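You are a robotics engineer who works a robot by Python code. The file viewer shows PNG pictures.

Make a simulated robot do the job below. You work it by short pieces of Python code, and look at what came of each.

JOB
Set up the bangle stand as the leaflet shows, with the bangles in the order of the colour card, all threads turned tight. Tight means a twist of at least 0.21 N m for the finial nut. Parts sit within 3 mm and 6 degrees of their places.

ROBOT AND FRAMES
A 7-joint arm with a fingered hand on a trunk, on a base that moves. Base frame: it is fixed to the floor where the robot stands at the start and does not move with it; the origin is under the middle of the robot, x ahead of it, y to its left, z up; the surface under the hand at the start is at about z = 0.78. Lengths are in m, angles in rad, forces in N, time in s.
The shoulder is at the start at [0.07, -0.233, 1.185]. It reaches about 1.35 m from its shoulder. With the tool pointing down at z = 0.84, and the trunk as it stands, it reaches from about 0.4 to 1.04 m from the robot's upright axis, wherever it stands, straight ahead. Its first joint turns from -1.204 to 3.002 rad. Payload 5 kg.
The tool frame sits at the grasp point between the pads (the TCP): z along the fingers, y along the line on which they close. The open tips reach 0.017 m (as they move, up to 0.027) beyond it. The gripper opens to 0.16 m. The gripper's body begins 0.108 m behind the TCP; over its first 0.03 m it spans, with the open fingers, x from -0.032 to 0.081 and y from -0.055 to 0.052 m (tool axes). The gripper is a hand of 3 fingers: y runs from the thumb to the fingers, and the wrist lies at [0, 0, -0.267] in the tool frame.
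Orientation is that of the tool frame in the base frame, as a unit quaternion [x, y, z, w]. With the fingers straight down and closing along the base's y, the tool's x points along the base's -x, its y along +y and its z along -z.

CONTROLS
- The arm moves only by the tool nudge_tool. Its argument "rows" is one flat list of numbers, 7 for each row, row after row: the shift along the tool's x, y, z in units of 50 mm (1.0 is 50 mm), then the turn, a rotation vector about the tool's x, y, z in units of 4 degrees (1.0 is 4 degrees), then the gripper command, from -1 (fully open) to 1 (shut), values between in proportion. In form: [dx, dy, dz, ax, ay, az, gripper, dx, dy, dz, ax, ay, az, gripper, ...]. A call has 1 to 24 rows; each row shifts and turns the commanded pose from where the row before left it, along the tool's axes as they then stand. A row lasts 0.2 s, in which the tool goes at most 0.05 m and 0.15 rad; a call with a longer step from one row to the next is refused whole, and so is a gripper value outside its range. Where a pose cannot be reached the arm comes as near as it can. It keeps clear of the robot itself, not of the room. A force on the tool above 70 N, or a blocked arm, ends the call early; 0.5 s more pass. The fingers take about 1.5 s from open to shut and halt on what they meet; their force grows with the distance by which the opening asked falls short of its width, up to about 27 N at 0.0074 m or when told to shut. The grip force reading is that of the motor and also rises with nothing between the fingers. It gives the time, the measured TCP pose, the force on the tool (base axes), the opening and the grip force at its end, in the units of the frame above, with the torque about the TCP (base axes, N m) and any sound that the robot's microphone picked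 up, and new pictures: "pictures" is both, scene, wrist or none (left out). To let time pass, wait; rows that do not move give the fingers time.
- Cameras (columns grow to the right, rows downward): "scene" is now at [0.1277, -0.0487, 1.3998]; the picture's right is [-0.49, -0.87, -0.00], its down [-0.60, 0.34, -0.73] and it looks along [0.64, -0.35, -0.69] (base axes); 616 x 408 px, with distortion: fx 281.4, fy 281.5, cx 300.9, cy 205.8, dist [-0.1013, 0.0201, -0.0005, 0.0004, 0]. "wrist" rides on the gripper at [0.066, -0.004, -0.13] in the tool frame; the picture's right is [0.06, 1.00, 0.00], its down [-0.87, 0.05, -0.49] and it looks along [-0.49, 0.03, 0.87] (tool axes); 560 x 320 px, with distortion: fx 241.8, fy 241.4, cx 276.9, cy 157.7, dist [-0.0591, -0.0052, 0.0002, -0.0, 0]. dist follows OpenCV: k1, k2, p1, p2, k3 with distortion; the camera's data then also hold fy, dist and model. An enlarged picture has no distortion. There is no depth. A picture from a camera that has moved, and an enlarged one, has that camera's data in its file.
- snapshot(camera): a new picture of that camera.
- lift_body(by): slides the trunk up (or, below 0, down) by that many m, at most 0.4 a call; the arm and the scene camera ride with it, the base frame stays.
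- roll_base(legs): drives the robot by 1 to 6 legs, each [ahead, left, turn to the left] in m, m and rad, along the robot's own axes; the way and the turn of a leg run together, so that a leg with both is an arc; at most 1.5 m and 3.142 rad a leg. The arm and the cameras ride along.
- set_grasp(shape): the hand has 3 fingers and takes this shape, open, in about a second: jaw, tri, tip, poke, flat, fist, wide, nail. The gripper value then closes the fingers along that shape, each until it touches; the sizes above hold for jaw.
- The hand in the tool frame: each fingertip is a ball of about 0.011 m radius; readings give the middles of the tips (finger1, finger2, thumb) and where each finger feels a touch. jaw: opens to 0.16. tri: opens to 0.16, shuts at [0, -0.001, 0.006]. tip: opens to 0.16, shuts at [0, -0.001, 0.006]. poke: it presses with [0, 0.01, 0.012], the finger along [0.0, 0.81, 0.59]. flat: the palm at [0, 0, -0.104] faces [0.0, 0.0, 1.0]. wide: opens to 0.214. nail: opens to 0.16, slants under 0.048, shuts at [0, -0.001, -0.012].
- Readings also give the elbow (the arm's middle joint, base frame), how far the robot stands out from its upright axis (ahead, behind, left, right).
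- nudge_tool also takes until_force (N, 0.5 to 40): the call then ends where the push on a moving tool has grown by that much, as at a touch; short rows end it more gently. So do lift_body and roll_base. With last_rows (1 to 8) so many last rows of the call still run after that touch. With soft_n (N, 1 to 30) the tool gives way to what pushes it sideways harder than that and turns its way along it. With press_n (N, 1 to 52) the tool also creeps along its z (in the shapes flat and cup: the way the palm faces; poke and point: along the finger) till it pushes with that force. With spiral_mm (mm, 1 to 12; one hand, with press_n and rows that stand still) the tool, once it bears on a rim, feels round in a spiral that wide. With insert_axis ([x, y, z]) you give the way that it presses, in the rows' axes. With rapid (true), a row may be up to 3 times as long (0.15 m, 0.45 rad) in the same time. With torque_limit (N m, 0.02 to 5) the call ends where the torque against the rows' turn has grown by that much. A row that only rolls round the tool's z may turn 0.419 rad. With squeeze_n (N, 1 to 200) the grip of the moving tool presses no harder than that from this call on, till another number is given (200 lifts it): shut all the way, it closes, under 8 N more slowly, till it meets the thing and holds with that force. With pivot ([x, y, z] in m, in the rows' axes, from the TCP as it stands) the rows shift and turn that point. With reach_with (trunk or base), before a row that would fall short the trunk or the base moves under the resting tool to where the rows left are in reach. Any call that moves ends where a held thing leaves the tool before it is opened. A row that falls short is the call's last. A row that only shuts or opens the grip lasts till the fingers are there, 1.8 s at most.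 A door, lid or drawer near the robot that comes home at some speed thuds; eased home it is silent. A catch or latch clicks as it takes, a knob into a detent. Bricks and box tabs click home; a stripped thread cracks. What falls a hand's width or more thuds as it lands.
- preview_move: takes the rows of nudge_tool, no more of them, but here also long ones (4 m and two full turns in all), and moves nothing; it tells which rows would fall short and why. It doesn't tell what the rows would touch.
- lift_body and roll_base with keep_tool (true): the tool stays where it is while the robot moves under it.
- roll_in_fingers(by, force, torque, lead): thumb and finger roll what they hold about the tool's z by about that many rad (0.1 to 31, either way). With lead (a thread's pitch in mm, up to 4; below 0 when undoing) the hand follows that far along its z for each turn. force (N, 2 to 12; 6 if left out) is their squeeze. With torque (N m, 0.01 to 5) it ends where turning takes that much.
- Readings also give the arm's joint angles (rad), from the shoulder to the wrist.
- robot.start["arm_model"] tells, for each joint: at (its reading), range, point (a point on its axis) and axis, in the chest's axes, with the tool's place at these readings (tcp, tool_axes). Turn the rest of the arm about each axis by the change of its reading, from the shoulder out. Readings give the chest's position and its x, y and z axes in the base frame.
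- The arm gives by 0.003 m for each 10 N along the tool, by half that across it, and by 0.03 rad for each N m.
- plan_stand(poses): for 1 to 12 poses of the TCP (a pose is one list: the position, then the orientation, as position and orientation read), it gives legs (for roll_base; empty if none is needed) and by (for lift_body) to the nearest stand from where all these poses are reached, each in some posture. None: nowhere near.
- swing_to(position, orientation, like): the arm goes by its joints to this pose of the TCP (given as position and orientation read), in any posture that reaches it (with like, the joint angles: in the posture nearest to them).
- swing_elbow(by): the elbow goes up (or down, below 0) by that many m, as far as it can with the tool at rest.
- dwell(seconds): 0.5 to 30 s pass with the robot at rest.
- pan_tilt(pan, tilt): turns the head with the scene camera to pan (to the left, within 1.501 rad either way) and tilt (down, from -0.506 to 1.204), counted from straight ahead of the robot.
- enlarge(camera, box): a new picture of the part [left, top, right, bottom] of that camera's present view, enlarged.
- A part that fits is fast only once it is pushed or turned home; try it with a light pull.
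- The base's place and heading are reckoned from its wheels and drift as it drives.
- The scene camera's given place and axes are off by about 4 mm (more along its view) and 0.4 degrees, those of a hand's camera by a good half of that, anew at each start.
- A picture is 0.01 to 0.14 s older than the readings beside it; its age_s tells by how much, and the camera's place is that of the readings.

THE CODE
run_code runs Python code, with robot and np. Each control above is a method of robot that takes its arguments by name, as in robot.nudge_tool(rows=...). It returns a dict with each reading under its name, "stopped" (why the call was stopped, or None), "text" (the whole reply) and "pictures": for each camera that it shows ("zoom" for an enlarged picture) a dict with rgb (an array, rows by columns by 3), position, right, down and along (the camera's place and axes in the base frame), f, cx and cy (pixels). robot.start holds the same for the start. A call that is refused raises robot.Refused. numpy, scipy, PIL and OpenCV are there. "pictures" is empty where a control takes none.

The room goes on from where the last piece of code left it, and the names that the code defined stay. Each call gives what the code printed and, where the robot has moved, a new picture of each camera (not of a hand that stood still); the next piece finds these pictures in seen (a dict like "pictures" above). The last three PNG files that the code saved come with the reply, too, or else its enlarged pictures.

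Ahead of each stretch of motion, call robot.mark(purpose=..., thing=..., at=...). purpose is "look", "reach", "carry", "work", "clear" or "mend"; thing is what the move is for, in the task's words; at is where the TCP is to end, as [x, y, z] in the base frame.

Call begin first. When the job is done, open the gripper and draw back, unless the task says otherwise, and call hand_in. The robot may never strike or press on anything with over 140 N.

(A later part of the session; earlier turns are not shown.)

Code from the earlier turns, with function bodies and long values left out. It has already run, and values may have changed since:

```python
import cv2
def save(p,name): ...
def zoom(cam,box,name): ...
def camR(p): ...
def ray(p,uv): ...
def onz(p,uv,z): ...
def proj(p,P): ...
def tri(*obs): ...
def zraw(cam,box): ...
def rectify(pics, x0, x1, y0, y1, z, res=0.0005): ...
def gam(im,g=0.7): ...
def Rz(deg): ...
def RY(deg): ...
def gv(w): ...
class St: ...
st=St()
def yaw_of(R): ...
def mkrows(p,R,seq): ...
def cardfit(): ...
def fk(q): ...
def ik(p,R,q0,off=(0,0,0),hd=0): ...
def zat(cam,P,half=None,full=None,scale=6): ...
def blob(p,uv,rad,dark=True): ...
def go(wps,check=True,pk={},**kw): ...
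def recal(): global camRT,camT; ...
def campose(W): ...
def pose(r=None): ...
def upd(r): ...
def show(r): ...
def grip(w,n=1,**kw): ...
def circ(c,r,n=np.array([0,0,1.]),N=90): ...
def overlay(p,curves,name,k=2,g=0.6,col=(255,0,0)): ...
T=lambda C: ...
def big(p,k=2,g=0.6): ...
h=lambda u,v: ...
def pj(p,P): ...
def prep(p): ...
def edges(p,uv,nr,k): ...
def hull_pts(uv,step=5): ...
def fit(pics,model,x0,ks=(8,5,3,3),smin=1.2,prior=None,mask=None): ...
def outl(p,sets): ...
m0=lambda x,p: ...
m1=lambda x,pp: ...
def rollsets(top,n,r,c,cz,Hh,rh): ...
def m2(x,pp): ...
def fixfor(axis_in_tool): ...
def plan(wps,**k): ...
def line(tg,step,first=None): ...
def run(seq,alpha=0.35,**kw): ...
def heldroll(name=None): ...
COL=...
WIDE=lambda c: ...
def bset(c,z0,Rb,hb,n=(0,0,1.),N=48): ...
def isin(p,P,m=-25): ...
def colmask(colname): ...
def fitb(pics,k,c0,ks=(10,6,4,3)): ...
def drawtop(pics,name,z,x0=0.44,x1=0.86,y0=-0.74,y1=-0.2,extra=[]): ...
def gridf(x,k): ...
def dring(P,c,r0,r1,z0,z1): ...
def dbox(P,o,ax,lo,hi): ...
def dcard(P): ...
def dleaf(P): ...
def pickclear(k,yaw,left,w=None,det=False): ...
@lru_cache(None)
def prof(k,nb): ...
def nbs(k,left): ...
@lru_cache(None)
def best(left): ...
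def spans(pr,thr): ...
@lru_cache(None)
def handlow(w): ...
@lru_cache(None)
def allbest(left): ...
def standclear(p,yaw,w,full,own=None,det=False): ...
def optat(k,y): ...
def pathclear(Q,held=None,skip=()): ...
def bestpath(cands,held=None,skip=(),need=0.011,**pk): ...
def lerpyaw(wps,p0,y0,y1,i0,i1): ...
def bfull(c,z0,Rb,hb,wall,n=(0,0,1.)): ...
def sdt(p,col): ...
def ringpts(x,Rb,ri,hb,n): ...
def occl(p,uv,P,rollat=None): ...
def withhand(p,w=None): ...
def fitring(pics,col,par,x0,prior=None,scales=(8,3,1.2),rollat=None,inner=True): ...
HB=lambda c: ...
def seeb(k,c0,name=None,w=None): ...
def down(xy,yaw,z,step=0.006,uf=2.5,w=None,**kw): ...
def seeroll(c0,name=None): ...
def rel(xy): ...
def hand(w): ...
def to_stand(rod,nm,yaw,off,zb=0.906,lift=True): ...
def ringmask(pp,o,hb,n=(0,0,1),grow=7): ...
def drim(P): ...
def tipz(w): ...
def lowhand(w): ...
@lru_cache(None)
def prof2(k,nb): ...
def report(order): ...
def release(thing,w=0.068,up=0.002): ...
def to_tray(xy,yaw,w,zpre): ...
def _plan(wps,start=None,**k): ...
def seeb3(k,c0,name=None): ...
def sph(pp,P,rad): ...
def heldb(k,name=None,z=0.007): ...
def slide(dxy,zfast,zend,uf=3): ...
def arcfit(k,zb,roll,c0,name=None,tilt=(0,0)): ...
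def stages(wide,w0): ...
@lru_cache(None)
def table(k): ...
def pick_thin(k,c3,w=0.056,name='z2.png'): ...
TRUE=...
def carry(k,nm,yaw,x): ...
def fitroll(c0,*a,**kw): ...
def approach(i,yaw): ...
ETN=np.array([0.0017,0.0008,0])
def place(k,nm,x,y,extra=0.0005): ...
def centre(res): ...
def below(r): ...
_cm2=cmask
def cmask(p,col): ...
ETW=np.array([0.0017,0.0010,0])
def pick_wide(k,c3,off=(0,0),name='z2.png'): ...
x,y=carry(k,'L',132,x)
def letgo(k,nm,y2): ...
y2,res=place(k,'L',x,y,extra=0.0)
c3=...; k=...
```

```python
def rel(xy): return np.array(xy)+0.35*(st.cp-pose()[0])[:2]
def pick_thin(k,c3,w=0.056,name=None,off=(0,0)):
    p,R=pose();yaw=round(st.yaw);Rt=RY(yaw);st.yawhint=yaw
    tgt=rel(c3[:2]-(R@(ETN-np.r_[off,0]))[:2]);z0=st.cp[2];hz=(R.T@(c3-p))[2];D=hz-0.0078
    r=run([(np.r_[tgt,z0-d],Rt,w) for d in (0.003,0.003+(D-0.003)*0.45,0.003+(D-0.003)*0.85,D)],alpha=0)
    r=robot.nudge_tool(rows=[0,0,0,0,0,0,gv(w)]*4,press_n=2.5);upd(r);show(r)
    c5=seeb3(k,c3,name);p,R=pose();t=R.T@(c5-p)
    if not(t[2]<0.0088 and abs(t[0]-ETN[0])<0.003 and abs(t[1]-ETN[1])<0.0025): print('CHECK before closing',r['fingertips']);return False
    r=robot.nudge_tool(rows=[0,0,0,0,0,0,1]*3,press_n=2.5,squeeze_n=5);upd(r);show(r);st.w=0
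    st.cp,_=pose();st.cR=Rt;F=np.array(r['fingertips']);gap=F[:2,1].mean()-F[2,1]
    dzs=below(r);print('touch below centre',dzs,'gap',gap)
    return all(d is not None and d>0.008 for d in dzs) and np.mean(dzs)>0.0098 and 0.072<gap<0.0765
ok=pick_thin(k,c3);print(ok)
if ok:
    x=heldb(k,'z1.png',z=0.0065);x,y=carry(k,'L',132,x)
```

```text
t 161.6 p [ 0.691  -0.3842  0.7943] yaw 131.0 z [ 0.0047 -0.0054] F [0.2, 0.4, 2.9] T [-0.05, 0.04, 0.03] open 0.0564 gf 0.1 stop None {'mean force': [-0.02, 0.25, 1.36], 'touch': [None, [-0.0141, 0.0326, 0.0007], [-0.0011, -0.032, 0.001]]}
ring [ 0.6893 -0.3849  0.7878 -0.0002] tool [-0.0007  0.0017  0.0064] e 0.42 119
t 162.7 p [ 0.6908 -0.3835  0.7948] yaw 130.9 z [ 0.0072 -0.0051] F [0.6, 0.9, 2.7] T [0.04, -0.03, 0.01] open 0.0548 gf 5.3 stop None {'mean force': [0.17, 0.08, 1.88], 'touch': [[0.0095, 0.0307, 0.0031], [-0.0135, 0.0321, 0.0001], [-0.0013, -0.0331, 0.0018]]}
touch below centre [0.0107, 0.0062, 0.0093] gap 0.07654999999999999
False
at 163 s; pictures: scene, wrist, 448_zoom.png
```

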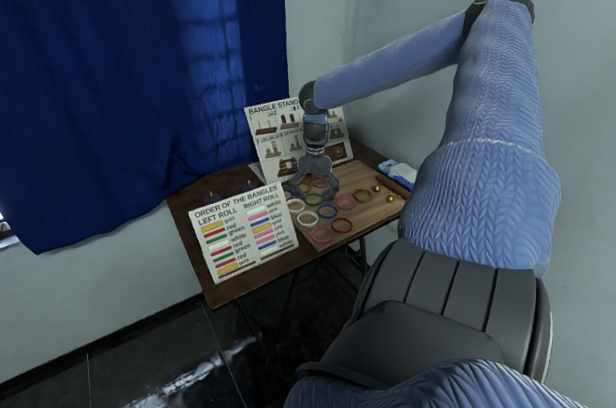

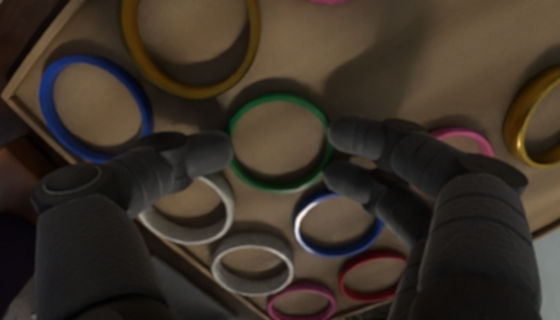

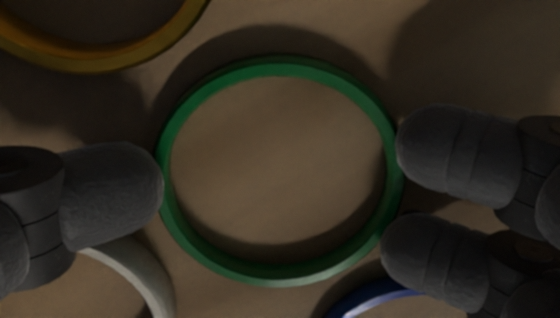

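```python
robot.mark(purpose='carry',thing='green bangle onto the left roll',at=[*TRUE['L'],st.stack['L']+0.008])
q=st.cp.copy();r=run([(q+[0,0,z],st.cR,0) for z in (0.0008,0.0016,0.0022)],alpha=0);show(r);print(r['fingertips'],below(r))
x=heldb(k,'z1.png',z=0.0068)
```

```text
t 163.7 p [ 0.6911 -0.3843  0.7958] yaw 131.0 z [ 0.0056 -0.0061] F [0.1, 0.2, -0.1] T [0.0, 0.03, 0.01] open 0.0548 gf 4.9 stop None {'touch': [[0.0097, 0.0307, 0.0036], [-0.0139, 0.0309, -0.0004], [-0.0055, -0.0337, 0.0034]]}
[[0.0152, 0.0363, -0.0076], [-0.0142, 0.0394, -0.0061], [0.0002, -0.0387, -0.0075]] [0.0112, 0.0057, 0.0109]
held [-0.0007  0.001   0.0054] tilt deg [-0.6667 -0.9187] glow -0.0003 e 0.49 120
at 164 s; pictures: scene, wrist, z1.png
```

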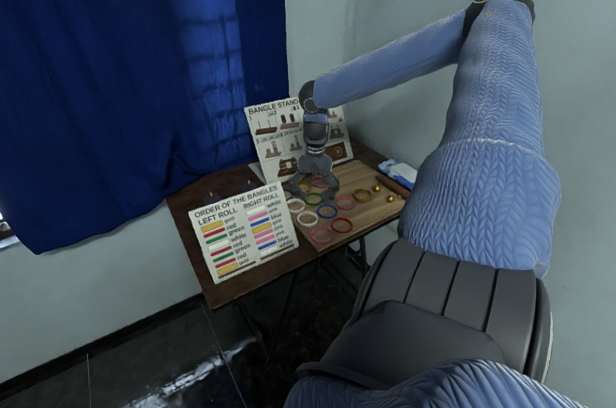

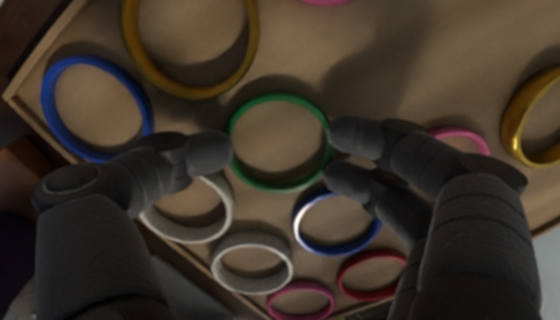

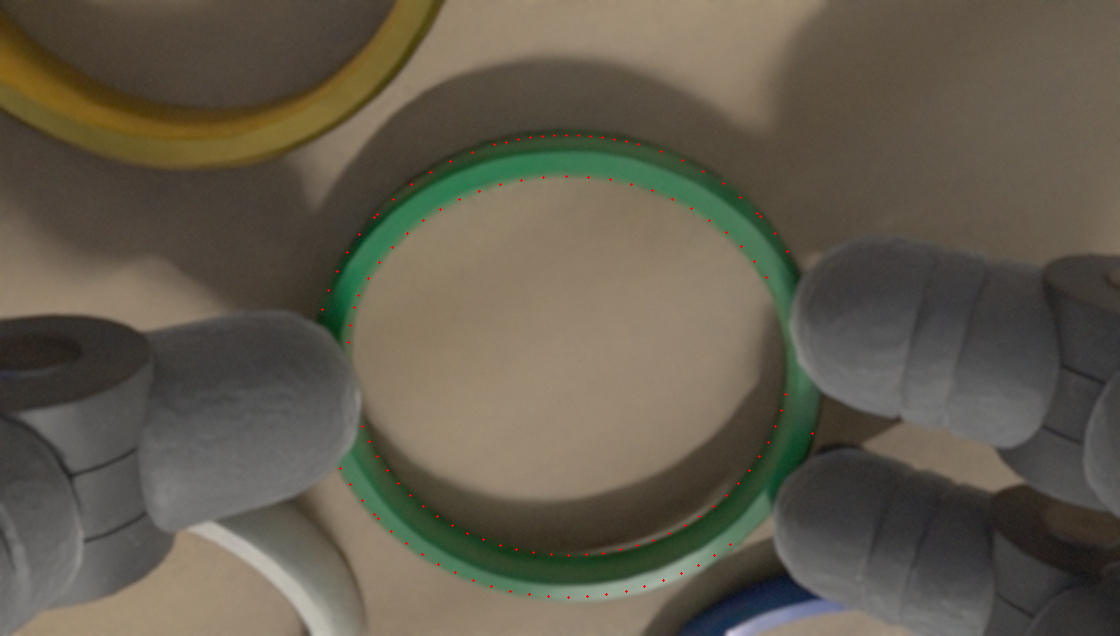

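```python
q=st.cp.copy();r=run([(q+[0,0,z],st.cR,0) for z in (0.002,0.005,0.008,0.008,0.008)],alpha=0);show(r);print(r['fingertips'],below(r))
x=heldb(k,'z1.png',z=0.0062)
```

```text
t 164.8 p [ 0.6892 -0.3856  0.8059] yaw 131.0 z [ 0.0034 -0.006 ] F [0.1, 0.0, 0.1] T [-0.01, 0.01, 0.01] open 0.0548 gf 5.3 stop None {'mean force': [-0.21, -0.02, -0.25], 'touch': [[0.0085, 0.0311, 0.0034], [-0.0144, 0.0312, 0.0003], [-0.0049, -0.0345, 0.005]]}
[[0.0152, 0.0363, -0.0076], [-0.0142, 0.0394, -0.0061], [0.0002, -0.0387, -0.0075]] [0.011, 0.0064, 0.0125]
held [-0.0009  0.001   0.0055] tilt deg [-0.1219 -1.1952] glow -0.0004 e 0.38 114
at 165 s; pictures: scene, wrist, z1.png
```

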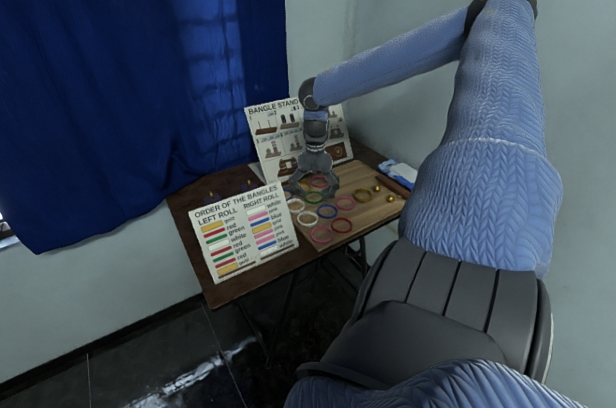

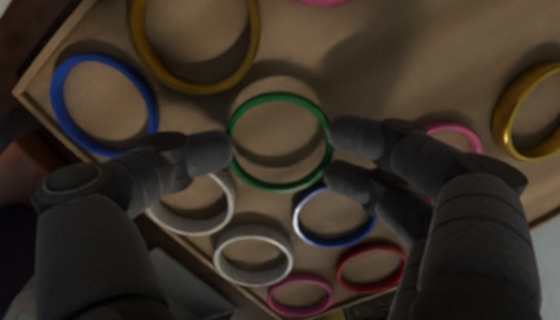

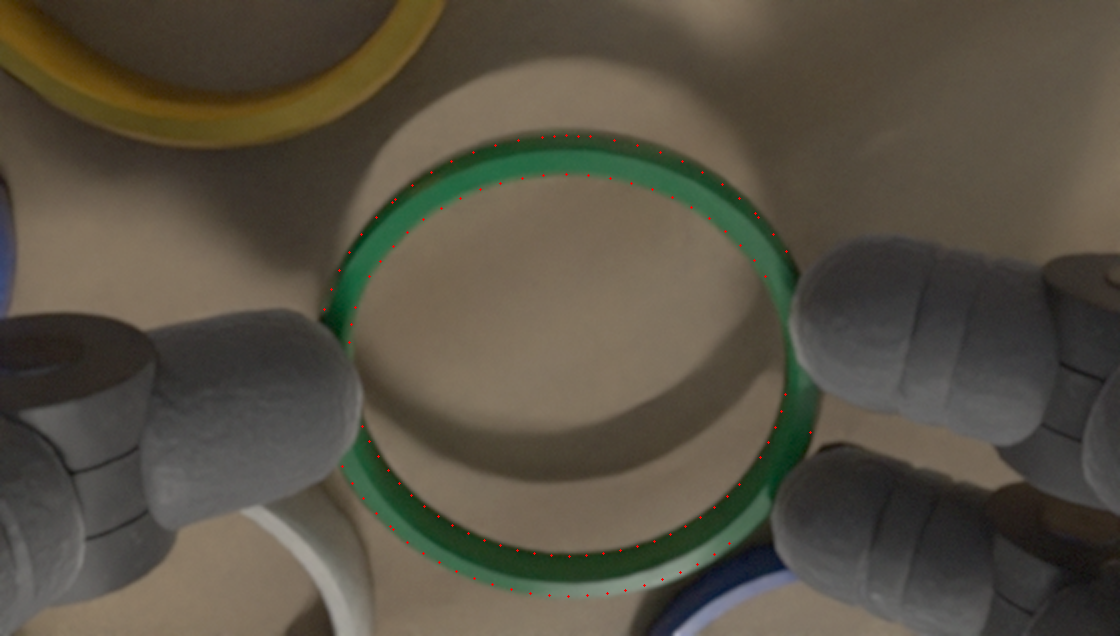

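```python
x,y=carry(k,'L',132,x);print(st.r['fingertips'],below(st.r))
```

```text
{'card': 21, 'leaf': 200, 'R': 16}
path {'card': 34, 'leaf': 104, 'L': 19, 'R': 23} 14 rows 0.46
15 rows; err [-0.0023  0.0003 -0.0012] t 168.2 p [ 0.8137 -0.0707  0.9103] yaw 131.9 z [ 0.0004 -0.0023] F [0.5, 0.2, -0.1] T [0.01, 0.02, 0.0] open 0.0545 gf 4.6 stop None {'touch': [[0.0086, 0.0313, 0.0034], [-0.014, 0.0314, 0.0], [-0.0052, -0.034, 0.0046]]}
held [-0.0009  0.0014  0.0056] tilt deg [ 0.253  -0.6879] glow 0.0000 e 0.54 118
roll [ 0.8156 -0.0731  0.894 ] e 0.60/0.37 n 48 mask-edge [-0.     -0.0002 -0.0006] in tool [0.003  0.0001 0.0163]
[[0.0152, 0.0363, -0.0076], [-0.0142, 0.0394, -0.0061], [0.0002, -0.0387, -0.0075]] [0.011, 0.0061, 0.0121]
at 168 s; pictures: scene, wrist, z2.png
```

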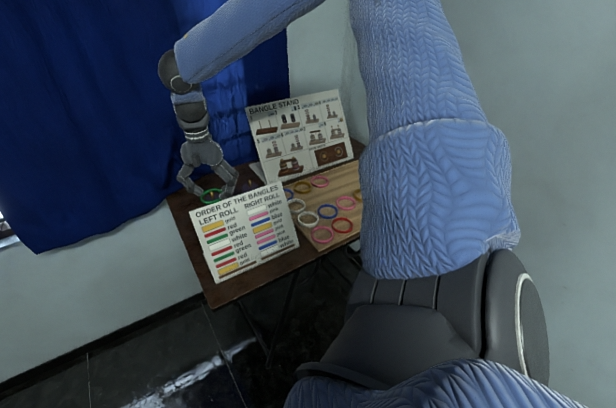

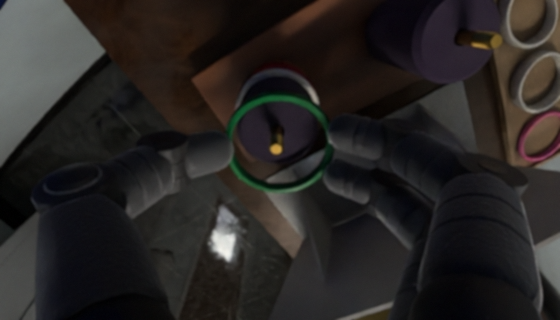

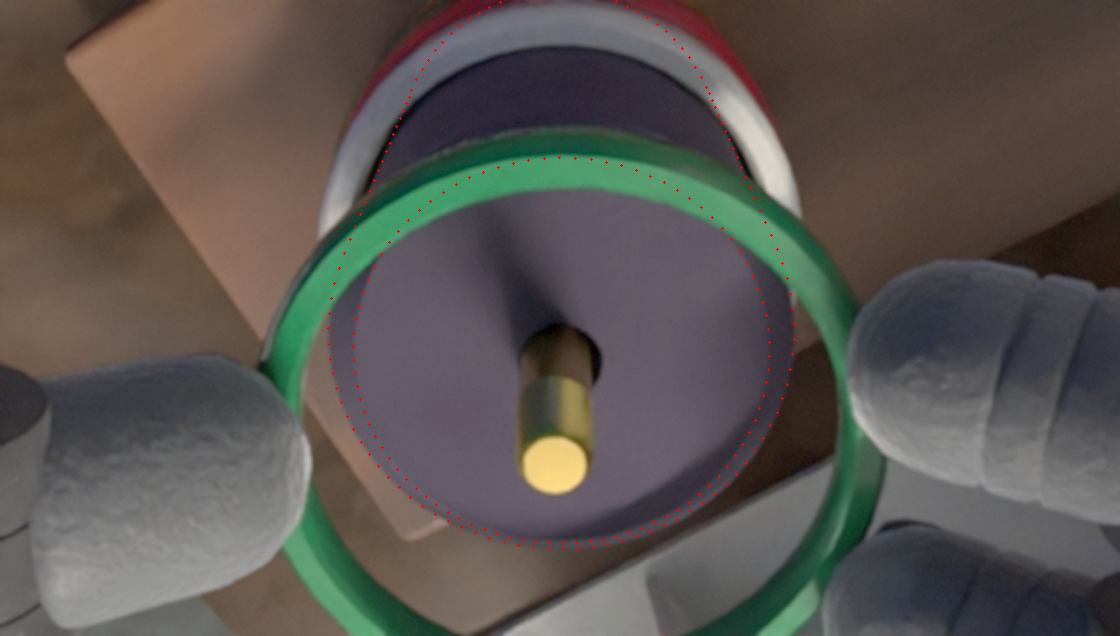

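```python
st.stack['L']+=0.0008
y2,res=place(k,'L',x,y,extra=0.0)
if st.r['grasp_force']>2 and np.linalg.norm(res)<0.004:
    centre(res);letgo(k,'L',y2)
    print([(y_,optat((3,1),y_)[1]) for y_ in (132,136,140,144,198,204)])
    yw=140 if optat((3,1),140)[1]>=3 else 200
    k,c3=approach(6,yw)
```

```text
correct [ 0.0033 -0.0014] [ 0.0022 -0.0013]
t 169.4 p [ 0.8192 -0.0708  0.866 ] yaw 131.8 z [ 0.0008 -0.0022] F [1.4, -0.4, -1.0] T [0.02, 0.02, 0.02] open 0.0545 gf 4.8 stop None {'touch': [[0.0092, 0.0315, 0.0032], [-0.0142, 0.0311, -0.0005], [-0.0046, -0.034, 0.0051]]}
t 170.6 p [ 0.82   -0.0712  0.8629] yaw 131.8 z [ 0.0025 -0.0016] F [-0.2, 1.5, 0.3] T [0.01, -0.02, 0.03] open 0.0545 gf 5.3 stop stopped in row 2: the force on the tool changed by as much as was asked; the commanded pose now lies on the row's line, as far along as the tool got {'touch': [[0.0099, 0.0308, 0.003], [-0.0136, 0.0305, -0.0002], [-0.0051, -0.0336, 0.0043]]}
roll [ 0.8162 -0.0733  0.8945] e 0.94/0.32 n 67 mask-edge [-0.0004  0.     -0.0006] in tool [-0.0009  0.0043 -0.0316]
roll-ring in tool [-0.0001  0.0029] gap 0.0010583331280868908
t 171.1 p [ 0.8161 -0.073   0.8624] yaw 131.9 z [ 0.0036 -0.0017] F [0.3, 0.1, 0.8] T [0.0, -0.02, -0.02] open 0.0545 gf 5.2 stop None {'touch': [[0.009, 0.0307, 0.0031], [-0.0139, 0.031, 0.0], [-0.0052, -0.0342, 0.004]]}
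t 172.0 p [ 0.8149 -0.0737  0.8671] yaw 131.9 z [ 0.0019 -0.0017] F [0.2, 0.3, -0.3] T [-0.01, -0.01, 0.0] open 0.0592 gf 0.0 stop None {'touch': [None, None, [-0.0009, -0.0345, 0.0047]]}
[[0.0153, 0.0416, -0.0017], [-0.0152, 0.0419, -0.0015], [0.0001, -0.0414, -0.0035]]
roll [ 0.815  -0.0725  0.8937] e 0.69/0.36 n 64 mask-edge [-0.0002  0.     -0.0004] in tool [-0.0007 -0.001  -0.0267]
arc green off roll [-0.0013  0.0003] e 0.71 68
[(132, np.float64(2.8)), (136, np.float64(2.8)), (140, np.float64(4.4)), (144, np.float64(3.1)), (198, np.float64(5.0)), (204, np.float64(5.0))]
path {'card': 27, 'leaf': 147, 'R': 17, 'L': 34} 17 rows 0.57
17 rows; err [-0.0017 -0.0016  0.002 ] t 175.8 p [ 0.5315 -0.3528  0.82  ] yaw 140.2 z [0.0045 0.0006] F [-0.1, -0.8, -0.2] T [0.04, 0.02, 0.05] open 0.0563 gf 0.1 stop None {}
ring [ 0.5347 -0.3503  0.7899  0.0001] tool [ 0.0007 -0.0038  0.0301] e 0.29 142
vs grid [0.0008 0.0033]
at 176 s; pictures: scene, wrist, z3.png, z1.png
```

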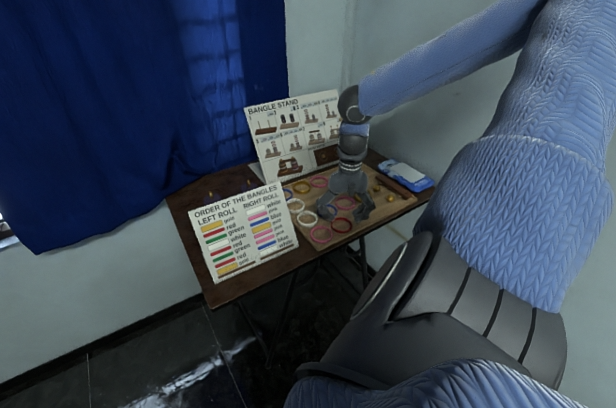

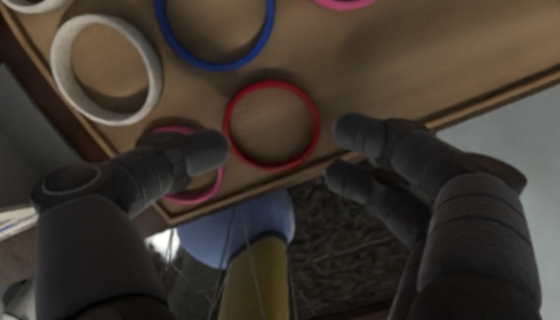

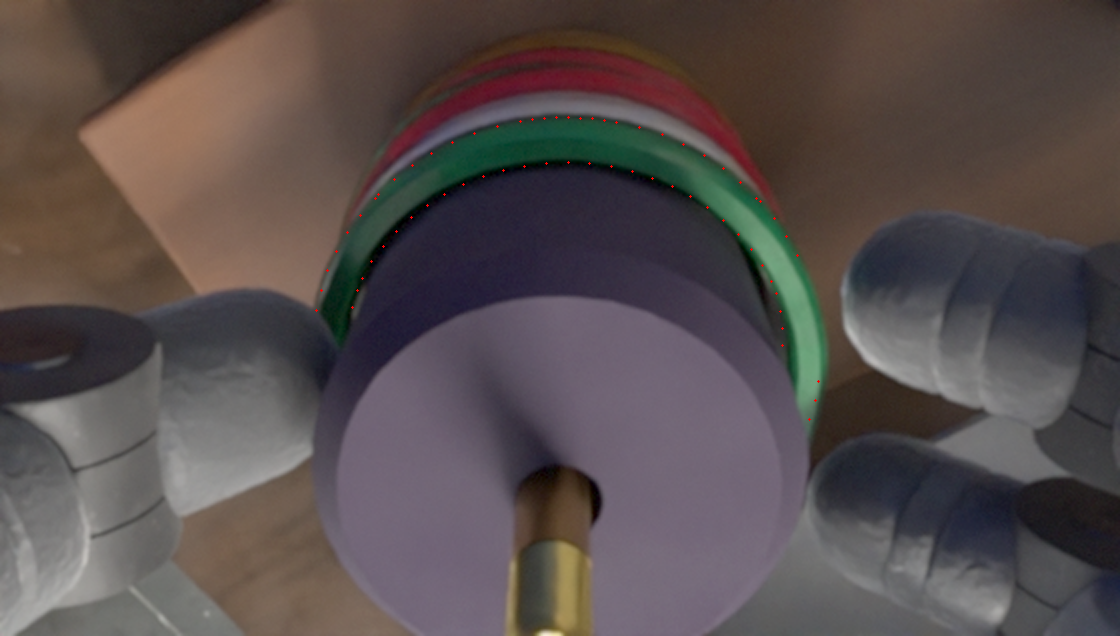

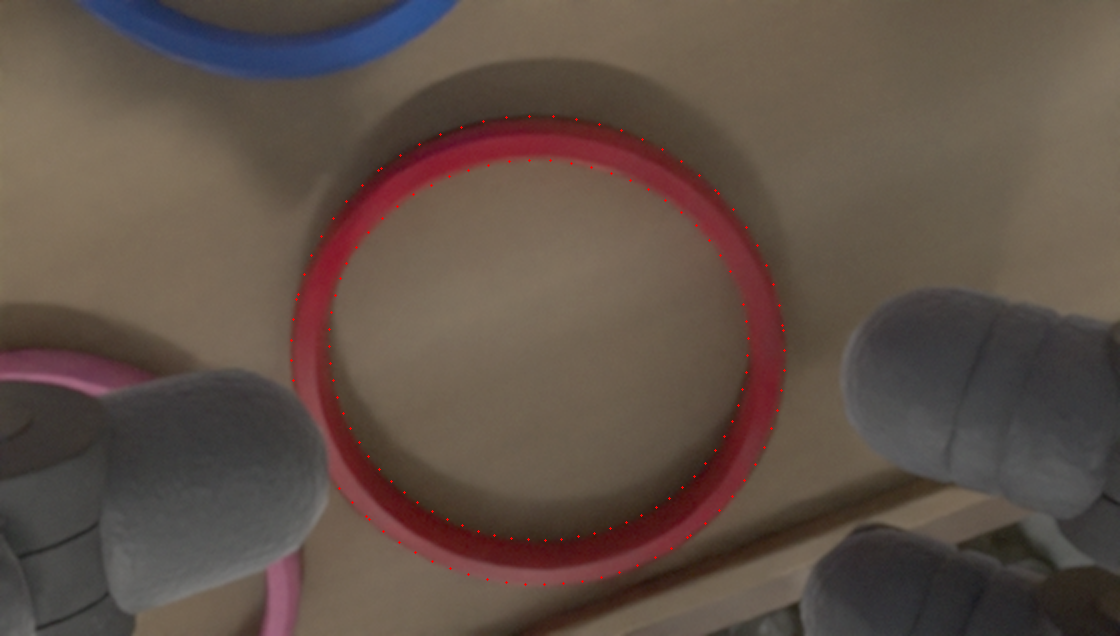

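```python
def centre(res):
    if np.linalg.norm(res)>0.0019:
        R=pose()[1];r=run([(st.cp+R@np.r_[res*0.5,0],st.cR,st.w)],alpha=0);show(r)
ok=pick_thin(k,c3);print(ok)
if ok:
    x=heldb(k,'z1.png',z=0.0065);x,y=carry(k,'L',133,x)
```

```text
t 177.8 p [ 0.5351 -0.3516  0.7975] yaw 140.3 z [ 0.0019 -0.0009] F [0.2, 0.5, 1.6] T [0.08, -0.03, 0.02] open 0.0563 gf 0.1 stop None {'mean force': [0.06, 1.09, 2.87], 'touch': [None, None, [-0.0004, -0.0358, 0.0041]]}
ring [ 0.5357 -0.3508  0.7884  0.    ] tool [-0.0001 -0.0009  0.009 ] e 0.87 128
CHECK before closing [[0.0149, 0.0384, -0.0052], [-0.0154, 0.0381, -0.0048], [-0.0002, -0.0395, -0.0075]]
False
at 178 s; pictures: scene, wrist, 486_zoom.png
```

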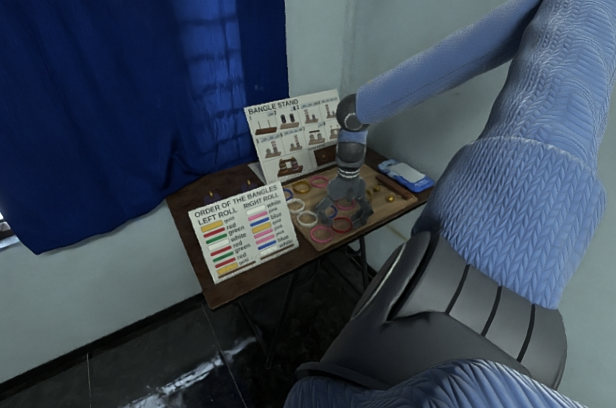

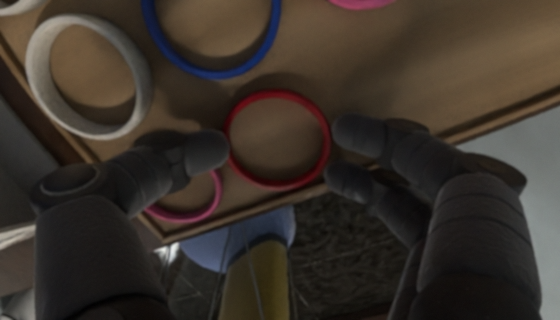

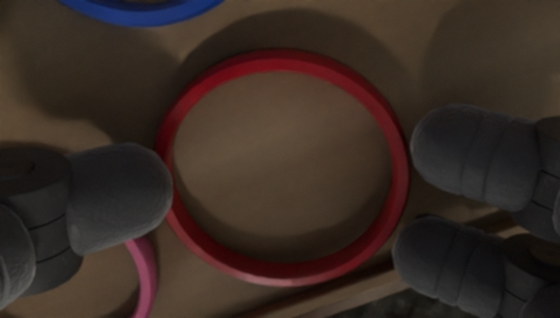

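```python
def resettle(k,c3,w=0.056):
    c5=seeb3(k,c3);p,R=pose();t=R.T@(c5-p);d=R@np.r_[(t-ETN)[:2],0]*0.85;Rt=RY(round(st.yaw));st.cp=p.copy();st.cR=R;q=p
    r=run([(q+[0,0,0.002],Rt,w),(q+d+[0,0,0.002],Rt,w),(q+d-[0,0,0.0005],Rt,w)],alpha=0)
    r=robot.nudge_tool(rows=[0,0,0,0,0,0,gv(w)]*5,press_n=2.5);upd(r);show(r)
    c5=seeb3(k,c3);p,R=pose();t=R.T@(c5-p)
    if not(t[2]<0.0082 and abs(t[0]-ETN[0])<0.003 and abs(t[1]-ETN[1])<0.0025): print('CHECK before closing',r['fingertips']);return False
    return close_thin()
def close_thin():
    r=robot.nudge_tool(rows=[0,0,0,0,0,0,1]*3,press_n=2.5,squeeze_n=5);upd(r);show(r);st.w=0
    st.cp,_=pose();st.cR=RY(round(st.yaw));F=np.array(r['fingertips']);gap=F[:2,1].mean()-F[2,1]
    dzs=below(r);print('touch below centre',dzs,'gap',gap)
    return all(d is not None for d in dzs) and dzs[2]>0.009 and max(dzs[:2])>0.0095 and 0.072<gap<0.0768
ok=resettle(k,c3);print(ok)
if ok:
    x=heldb(k,'z1.png',z=0.0065);x,y=carry(k,'L',133,x)
```

```text
ring [ 0.5357 -0.3509  0.7886  0.    ] tool [-0.0001 -0.0009  0.0089] e 0.92 127
t 180.0 p [ 0.5346 -0.3485  0.7961] yaw 140.0 z [-0.001   0.0031] F [0.3, 0.7, 2.1] T [0.07, -0.07, 0.02] open 0.0559 gf 0.0 stop None {'mean force': [0.19, 0.17, 2.08], 'touch': [None, None, [0.0008, -0.0332, 0.003]]}
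ring [ 0.5344 -0.3497  0.7889  0.    ] tool [0.0006 0.0011 0.0072] e 0.66 124
t 181.1 p [ 0.5346 -0.3485  0.796 ] yaw 140.0 z [-0.0006  0.0034] F [0.1, -0.2, 1.4] T [0.06, -0.04, -0.02] open 0.0541 gf 4.9 stop None {'mean force': [-0.11, -0.09, 2.21], 'touch': [[0.0097, 0.0319, 0.0028], [-0.0086, 0.0317, 0.0042], [0.0007, -0.0341, 0.0027]]}
touch below centre [0.0097, 0.0107, 0.0117] gap 0.0756
True
held [0.0014 0.0017 0.0066] tilt deg [-0.6144 -0.5579] glow 0.0000 e 0.28 124
{'card': 23, 'leaf': 202, 'R': 18}
path {'card': 28, 'leaf': 131, 'L': 20, 'R': 23} 16 rows 0.56
17 rows; err [ 0.      0.0012 -0.0024] t 184.9 p [ 0.8156 -0.0694  0.9102] yaw 132.7 z [-0.0015 -0.001 ] F [0.2, 0.2, -0.1] T [0.0, -0.03, 0.03] open 0.0541 gf 4.8 stop None {'touch': [[0.0094, 0.0328, 0.004], [-0.0089, 0.032, 0.0044], [0.0013, -0.0344, 0.0043]]}
held [0.0011 0.0019 0.0065] tilt deg [ 1.0549 -0.6029] glow 0.0001 e 0.85 125
roll [ 0.8152 -0.0732  0.8939] e 0.76/0.31 n 49 mask-edge [-0.0005 -0.0001 -0.0006] in tool [0.0025 0.0029 0.0163]
at 185 s; pictures: scene, wrist, z1.png, z2.png
```

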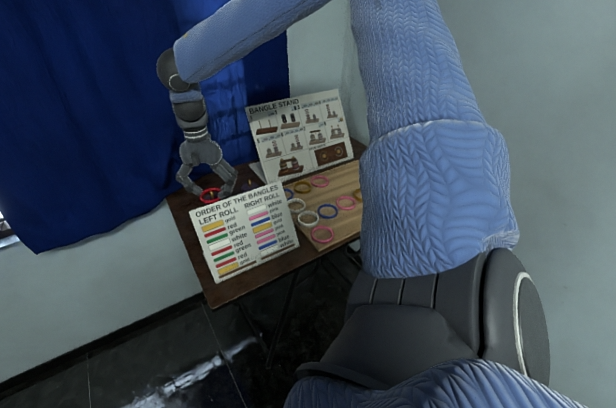

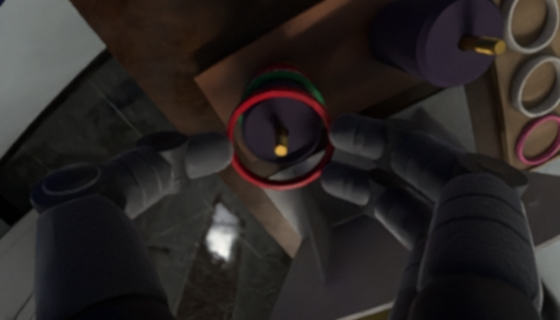

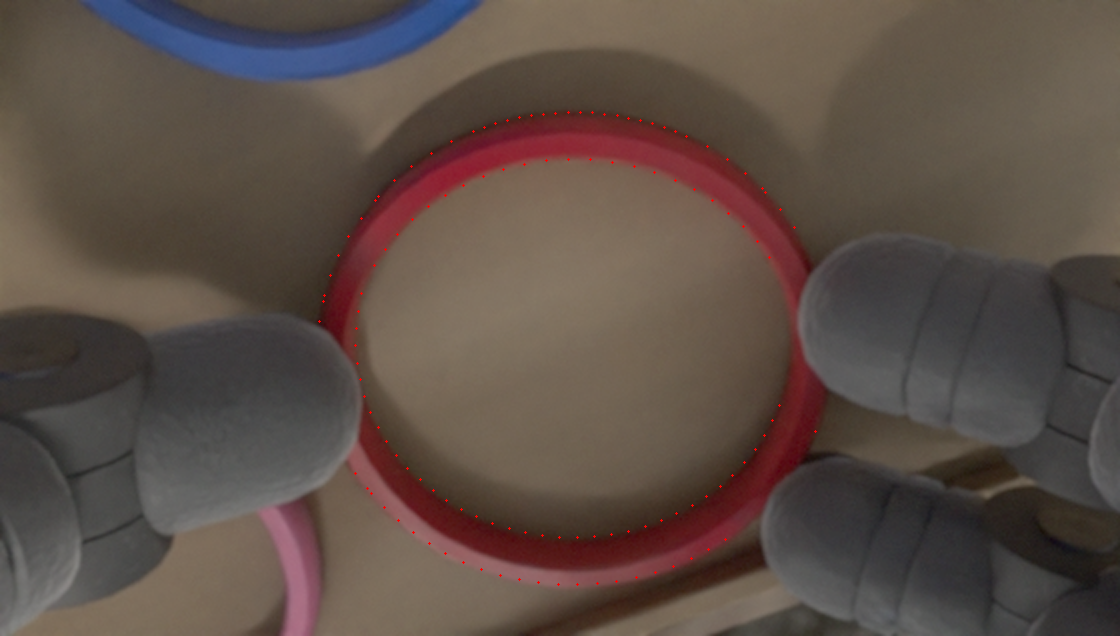

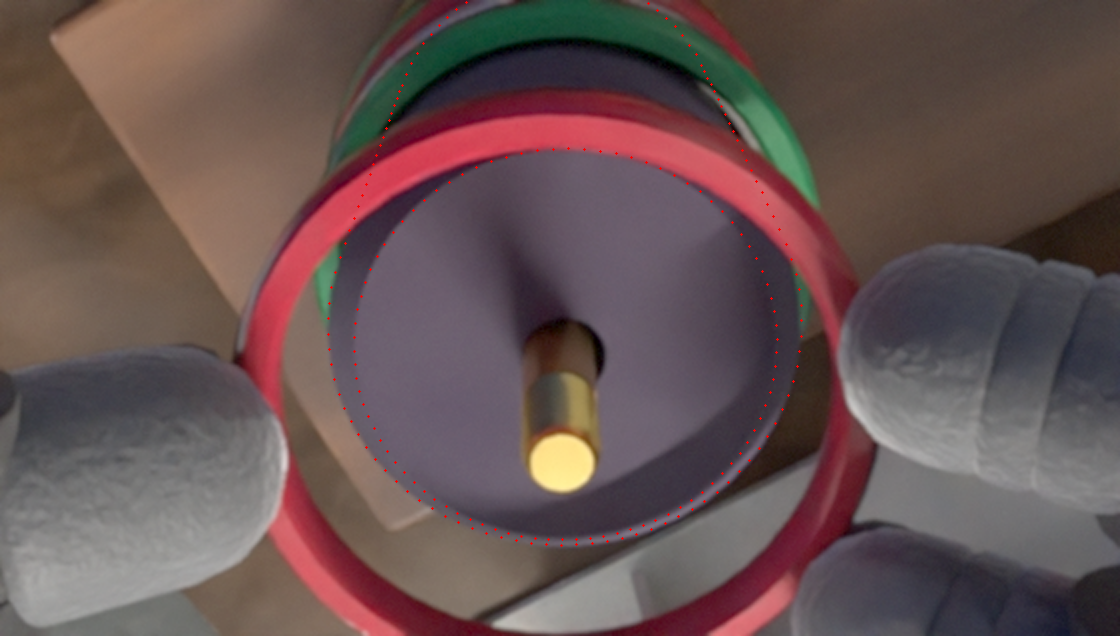

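```python
st.stack['L']+=0.0005
y2,res=place(k,'L',x,y,extra=0.0)
if st.r['grasp_force']>2 and np.linalg.norm(res)<0.004:
    centre(res);letgo(k,'L',y2)
    k,c3=approach(7,124)
```

```text
correct [ 0.0001 -0.0015] [ 0.0006 -0.0006]
t 186.1 p [ 0.8151 -0.073   0.8761] yaw 132.7 z [-0.0031 -0.0005] F [2.2, 1.5, 0.8] T [-0.01, 0.02, 0.01] open 0.054 gf 5.0 stop None {'touch': [[0.0089, 0.0306, 0.0024], [-0.0088, 0.0309, 0.0028], [-0.0002, -0.0323, -0.0025]]}
t 187.4 p [ 0.8164 -0.0727  0.873 ] yaw 132.7 z [-0.003 -0.   ] F [-0.1, -0.1, 0.4] T [0.02, -0.01, 0.02] open 0.0532 gf 5.0 stop stopped in row 2: the force on the tool changed by as much as was asked; the commanded pose now lies on the row's line, as far along as the tool got {'touch': [[0.0089, 0.0322, 0.0025], [-0.0089, 0.032, 0.0024], [0.0004, -0.0334, 0.0031]]}
roll [ 0.8165 -0.0736  0.8953] e 0.99/0.30 n 66 mask-edge [-0.0001  0.     -0.0002] in tool [ 0.0007  0.0006 -0.0223]
roll-ring in tool [-0.0004 -0.0014] gap 0.0013713541276766722
t 188.3 p [ 0.8154 -0.0717  0.8775] yaw 133.2 z [-0.0045  0.0017] F [0.7, 0.2, -0.3] T [-0.03, 0.0, -0.01] open 0.0589 gf 0.0 stop None {}
[[0.015, 0.0397, -0.0006], [-0.0149, 0.0416, -0.0016], [-0.0003, -0.0426, -0.0025]]
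roll [ 0.8161 -0.0726  0.8951] e 0.57/0.34 n 60 mask-edge [-0.0008  0.0005 -0.0012] in tool [ 0.0011  0.0002 -0.0177]
arc red off roll [-0.0007 -0.0006] e 0.82 69
path {'card': 24, 'leaf': 163, 'R': 19, 'L': 29} 18 rows 0.62
18 rows; err [ 0.0035 -0.0009 -0.0014] t 192.3 p [ 0.5824 -0.5224  0.8246] yaw 124.2 z [-0.0012  0.0019] F [-0.5, 0.0, 0.0] T [-0.01, 0.04, 0.04] open 0.0669 gf 0.1 stop None {}
ring [ 0.5791 -0.5226  0.79    0.0001] tool [-0.0016  0.0029  0.0346] e 0.33 145
vs grid [0.0003 0.0013]
at 192 s; pictures: scene, wrist, z3.png, z1.png
```

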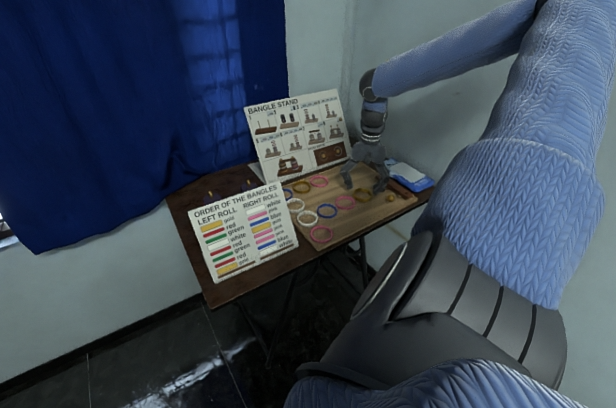

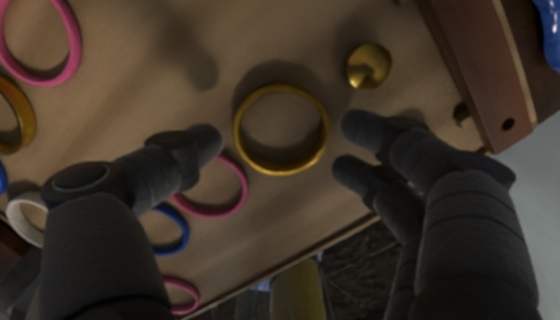

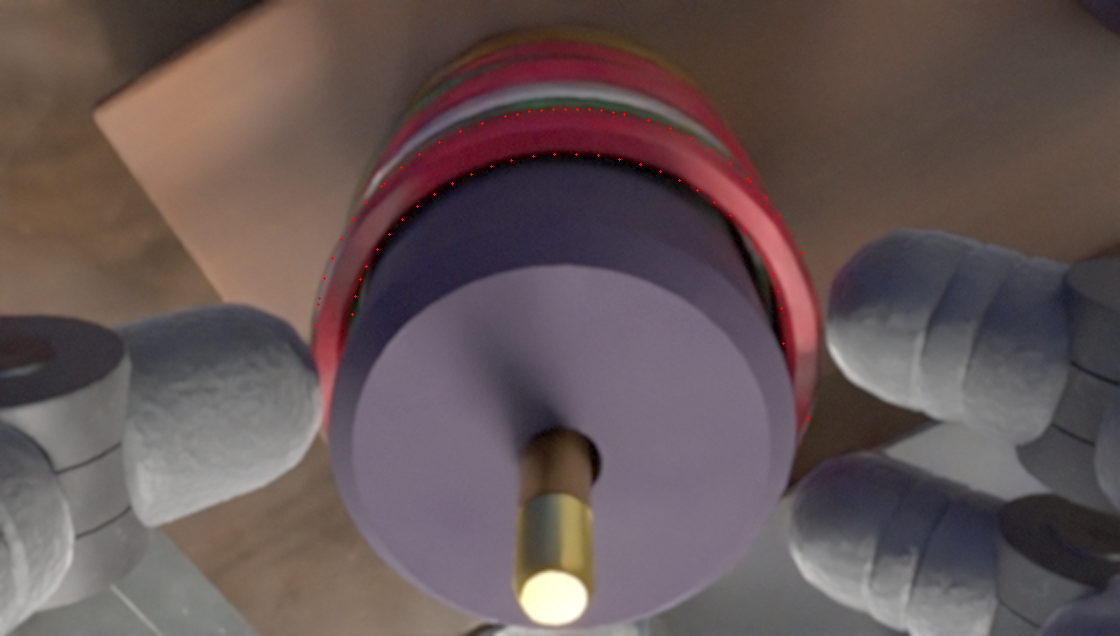

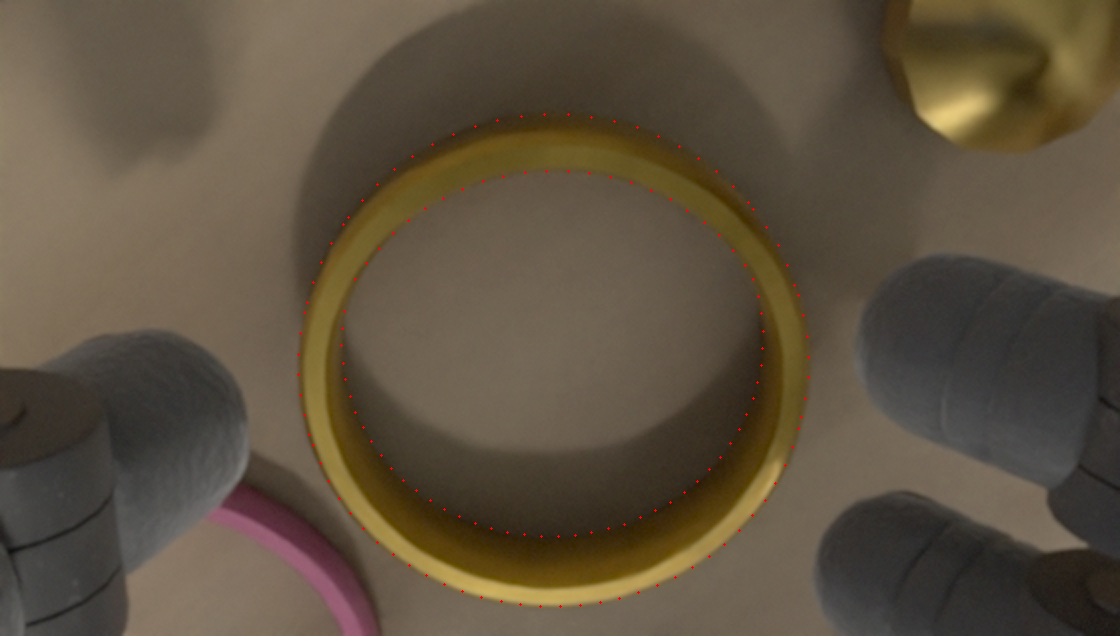

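```python
VN={'a':[withhand(zraw('wrist',b)) for b in ([320,30,420,100],[400,0,560,170])]}
def pick_wide(k,c3,off=(0,0),name=None):
    p,R=pose();yaw=round(st.yaw);Rt=RY(yaw);st.yawhint=yaw
    tgt=rel(c3[:2]-(R@(ETW-np.r_[off,0]))[:2]);z0=st.cp[2];hz=(R.T@(c3-p))[2];D=hz-0.0125
    seq=[(np.r_[tgt,z0-d],Rt,w) for d,w in ((0.003,0.068),(D*0.45,0.068),(D*0.78,0.068),(D-0.002,0.0645),(D,0.0645))]
    r=run(seq,alpha=0,squeeze_n=4)
    r=robot.nudge_tool(rows=[0,0,0,0,0,0,gv(0.0645)]*4,press_n=3);upd(r);show(r);print(r['fingertips'])
    c5=seeb3(k,c3,name);p,R=pose();t=R.T@(c5-p)
    if not(t[2]<0.0135 and abs(t[0]-ETW[0])<0.004 and abs(t[1]-ETW[1])<0.003): print('CHECK before closing');return False
    r=robot.nudge_tool(rows=[0,0,0,0,0,0,1]*(2 if r['grasp_force']>3 else 6),press_n=3,squeeze_n=4);upd(r);show(r);b=below(r);print(r['fingertips'],b);st.w=0
    st.cp,_=pose();st.cR=Rt
    return all(v is not None for v in b) and np.median(b)<0.0018 and r['grasp_force']>3
ok=pick_wide(k,c3);print(ok)
if ok:
    c5=seeb3(k,c3);p,R=pose()
    x=heldb(k,'z1.png',z=(R.T@(c5-p))[2]);x,y=carry(k,'L',130,x)
```

```text
t 195.0 p [ 0.5798 -0.5202  0.7991] yaw 124.3 z [-0.0009  0.0009] F [-0.7, -0.4, 0.3] T [0.0, 0.03, -0.02] open 0.0642 gf 1.8 stop None {'mean force': [-0.19, 0.42, 1.47], 'touch': [[0.0097, 0.0328, 0.0007], [-0.012, 0.0374, 0.008], [-0.0008, -0.0321, 0.0002]]}
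[[0.0152, 0.0414, -0.0001], [-0.0153, 0.0419, 0.0015], [-0.0008, -0.0431, -0.0008]]
ring [ 0.5784 -0.5225  0.7884  0.0001] tool [0.0011 0.0025 0.0106] e 0.44 139
t 197.3 p [ 0.5797 -0.5214  0.7987] yaw 124.2 z [-0.0027 -0.0017] F [-0.9, 0.4, 2.5] T [0.01, 0.05, -0.01] open 0.0636 gf 4.2 stop None {'mean force': [-0.91, 0.44, 2.87], 'touch': [[0.0115, 0.0328, -0.0004], [-0.0131, 0.0379, 0.0083], [0.0001, -0.0333, 0.0002]]}
[[0.0153, 0.0408, -0.0005], [-0.0151, 0.0424, 0.001], [0.0008, -0.0419, -0.0022]] [0.0001, 0.0073, 0.0024]
False
at 197 s; pictures: scene, wrist, 517_zoom.png, 518_zoom.png, 523_zoom.png
```

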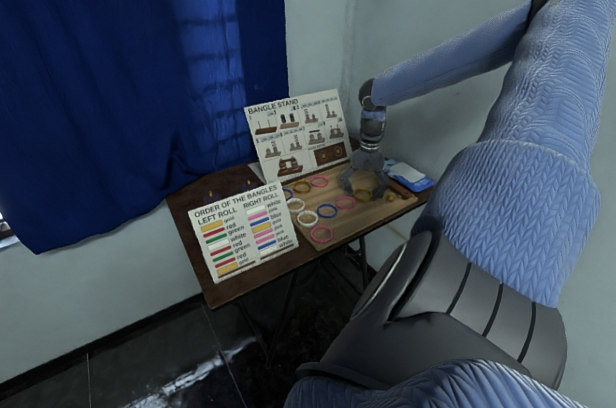

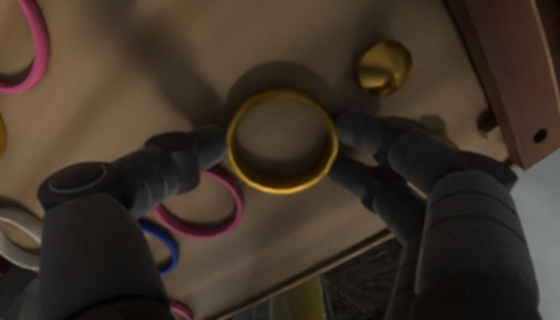

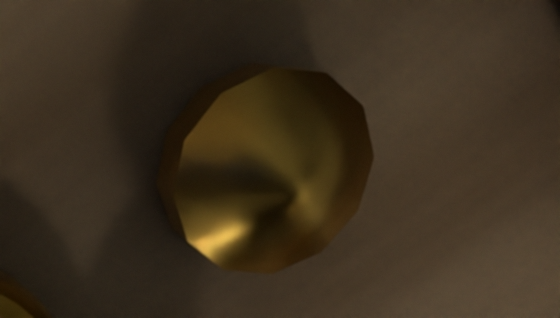

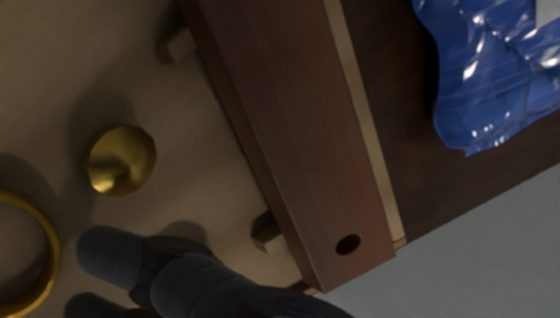

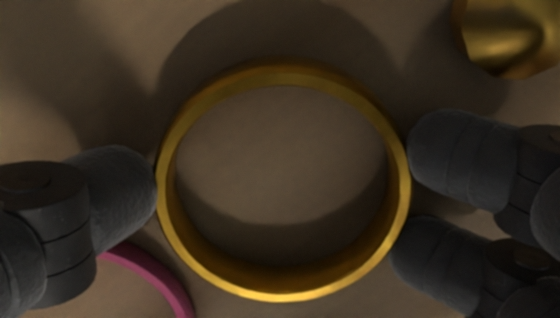

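```python
c5=seeb3(k,c3);p,R=pose()
x=heldb(k,None,z=(R.T@(c5-p))[2]);x,y=carry(k,'L',130,x);print(below(st.r))
```

```text
ring [ 0.5782 -0.5239  0.7892  0.0001] tool [0.0012 0.0026 0.0095] e 0.34 139
held [0.0011 0.0026 0.0096] tilt deg [0.3487 0.3546] glow 0.0002 e 0.31 140
{'card': 21, 'leaf': 205, 'R': 21}
path {'card': 23, 'leaf': 160, 'L': 21, 'R': 26} 18 rows 0.62
19 rows; err [-0.0014  0.002  -0.0021] t 201.5 p [ 0.814  -0.0687  0.9135] yaw 130.1 z [-0.0003 -0.0034] F [0.2, 0.1, -0.9] T [0.02, -0.01, 0.0] open 0.0636 gf 3.9 stop None {'touch': [[0.0106, 0.033, -0.0003], [-0.0102, 0.0343, 0.0009], [0.0005, -0.0323, -0.0011]]}
held [0.0009 0.0023 0.0092] tilt deg [-0.8407  1.2218] glow -0.0006 e 1.19 137
roll [ 0.8156 -0.0733  0.894 ] e 0.71/0.31 n 48 mask-edge [-0.0008  0.0007 -0.0026] in tool [0.0045 0.0016 0.0196]
[0.0002, -0.0001, 0.0011]
at 202 s; pictures: scene, wrist, z2.png
```

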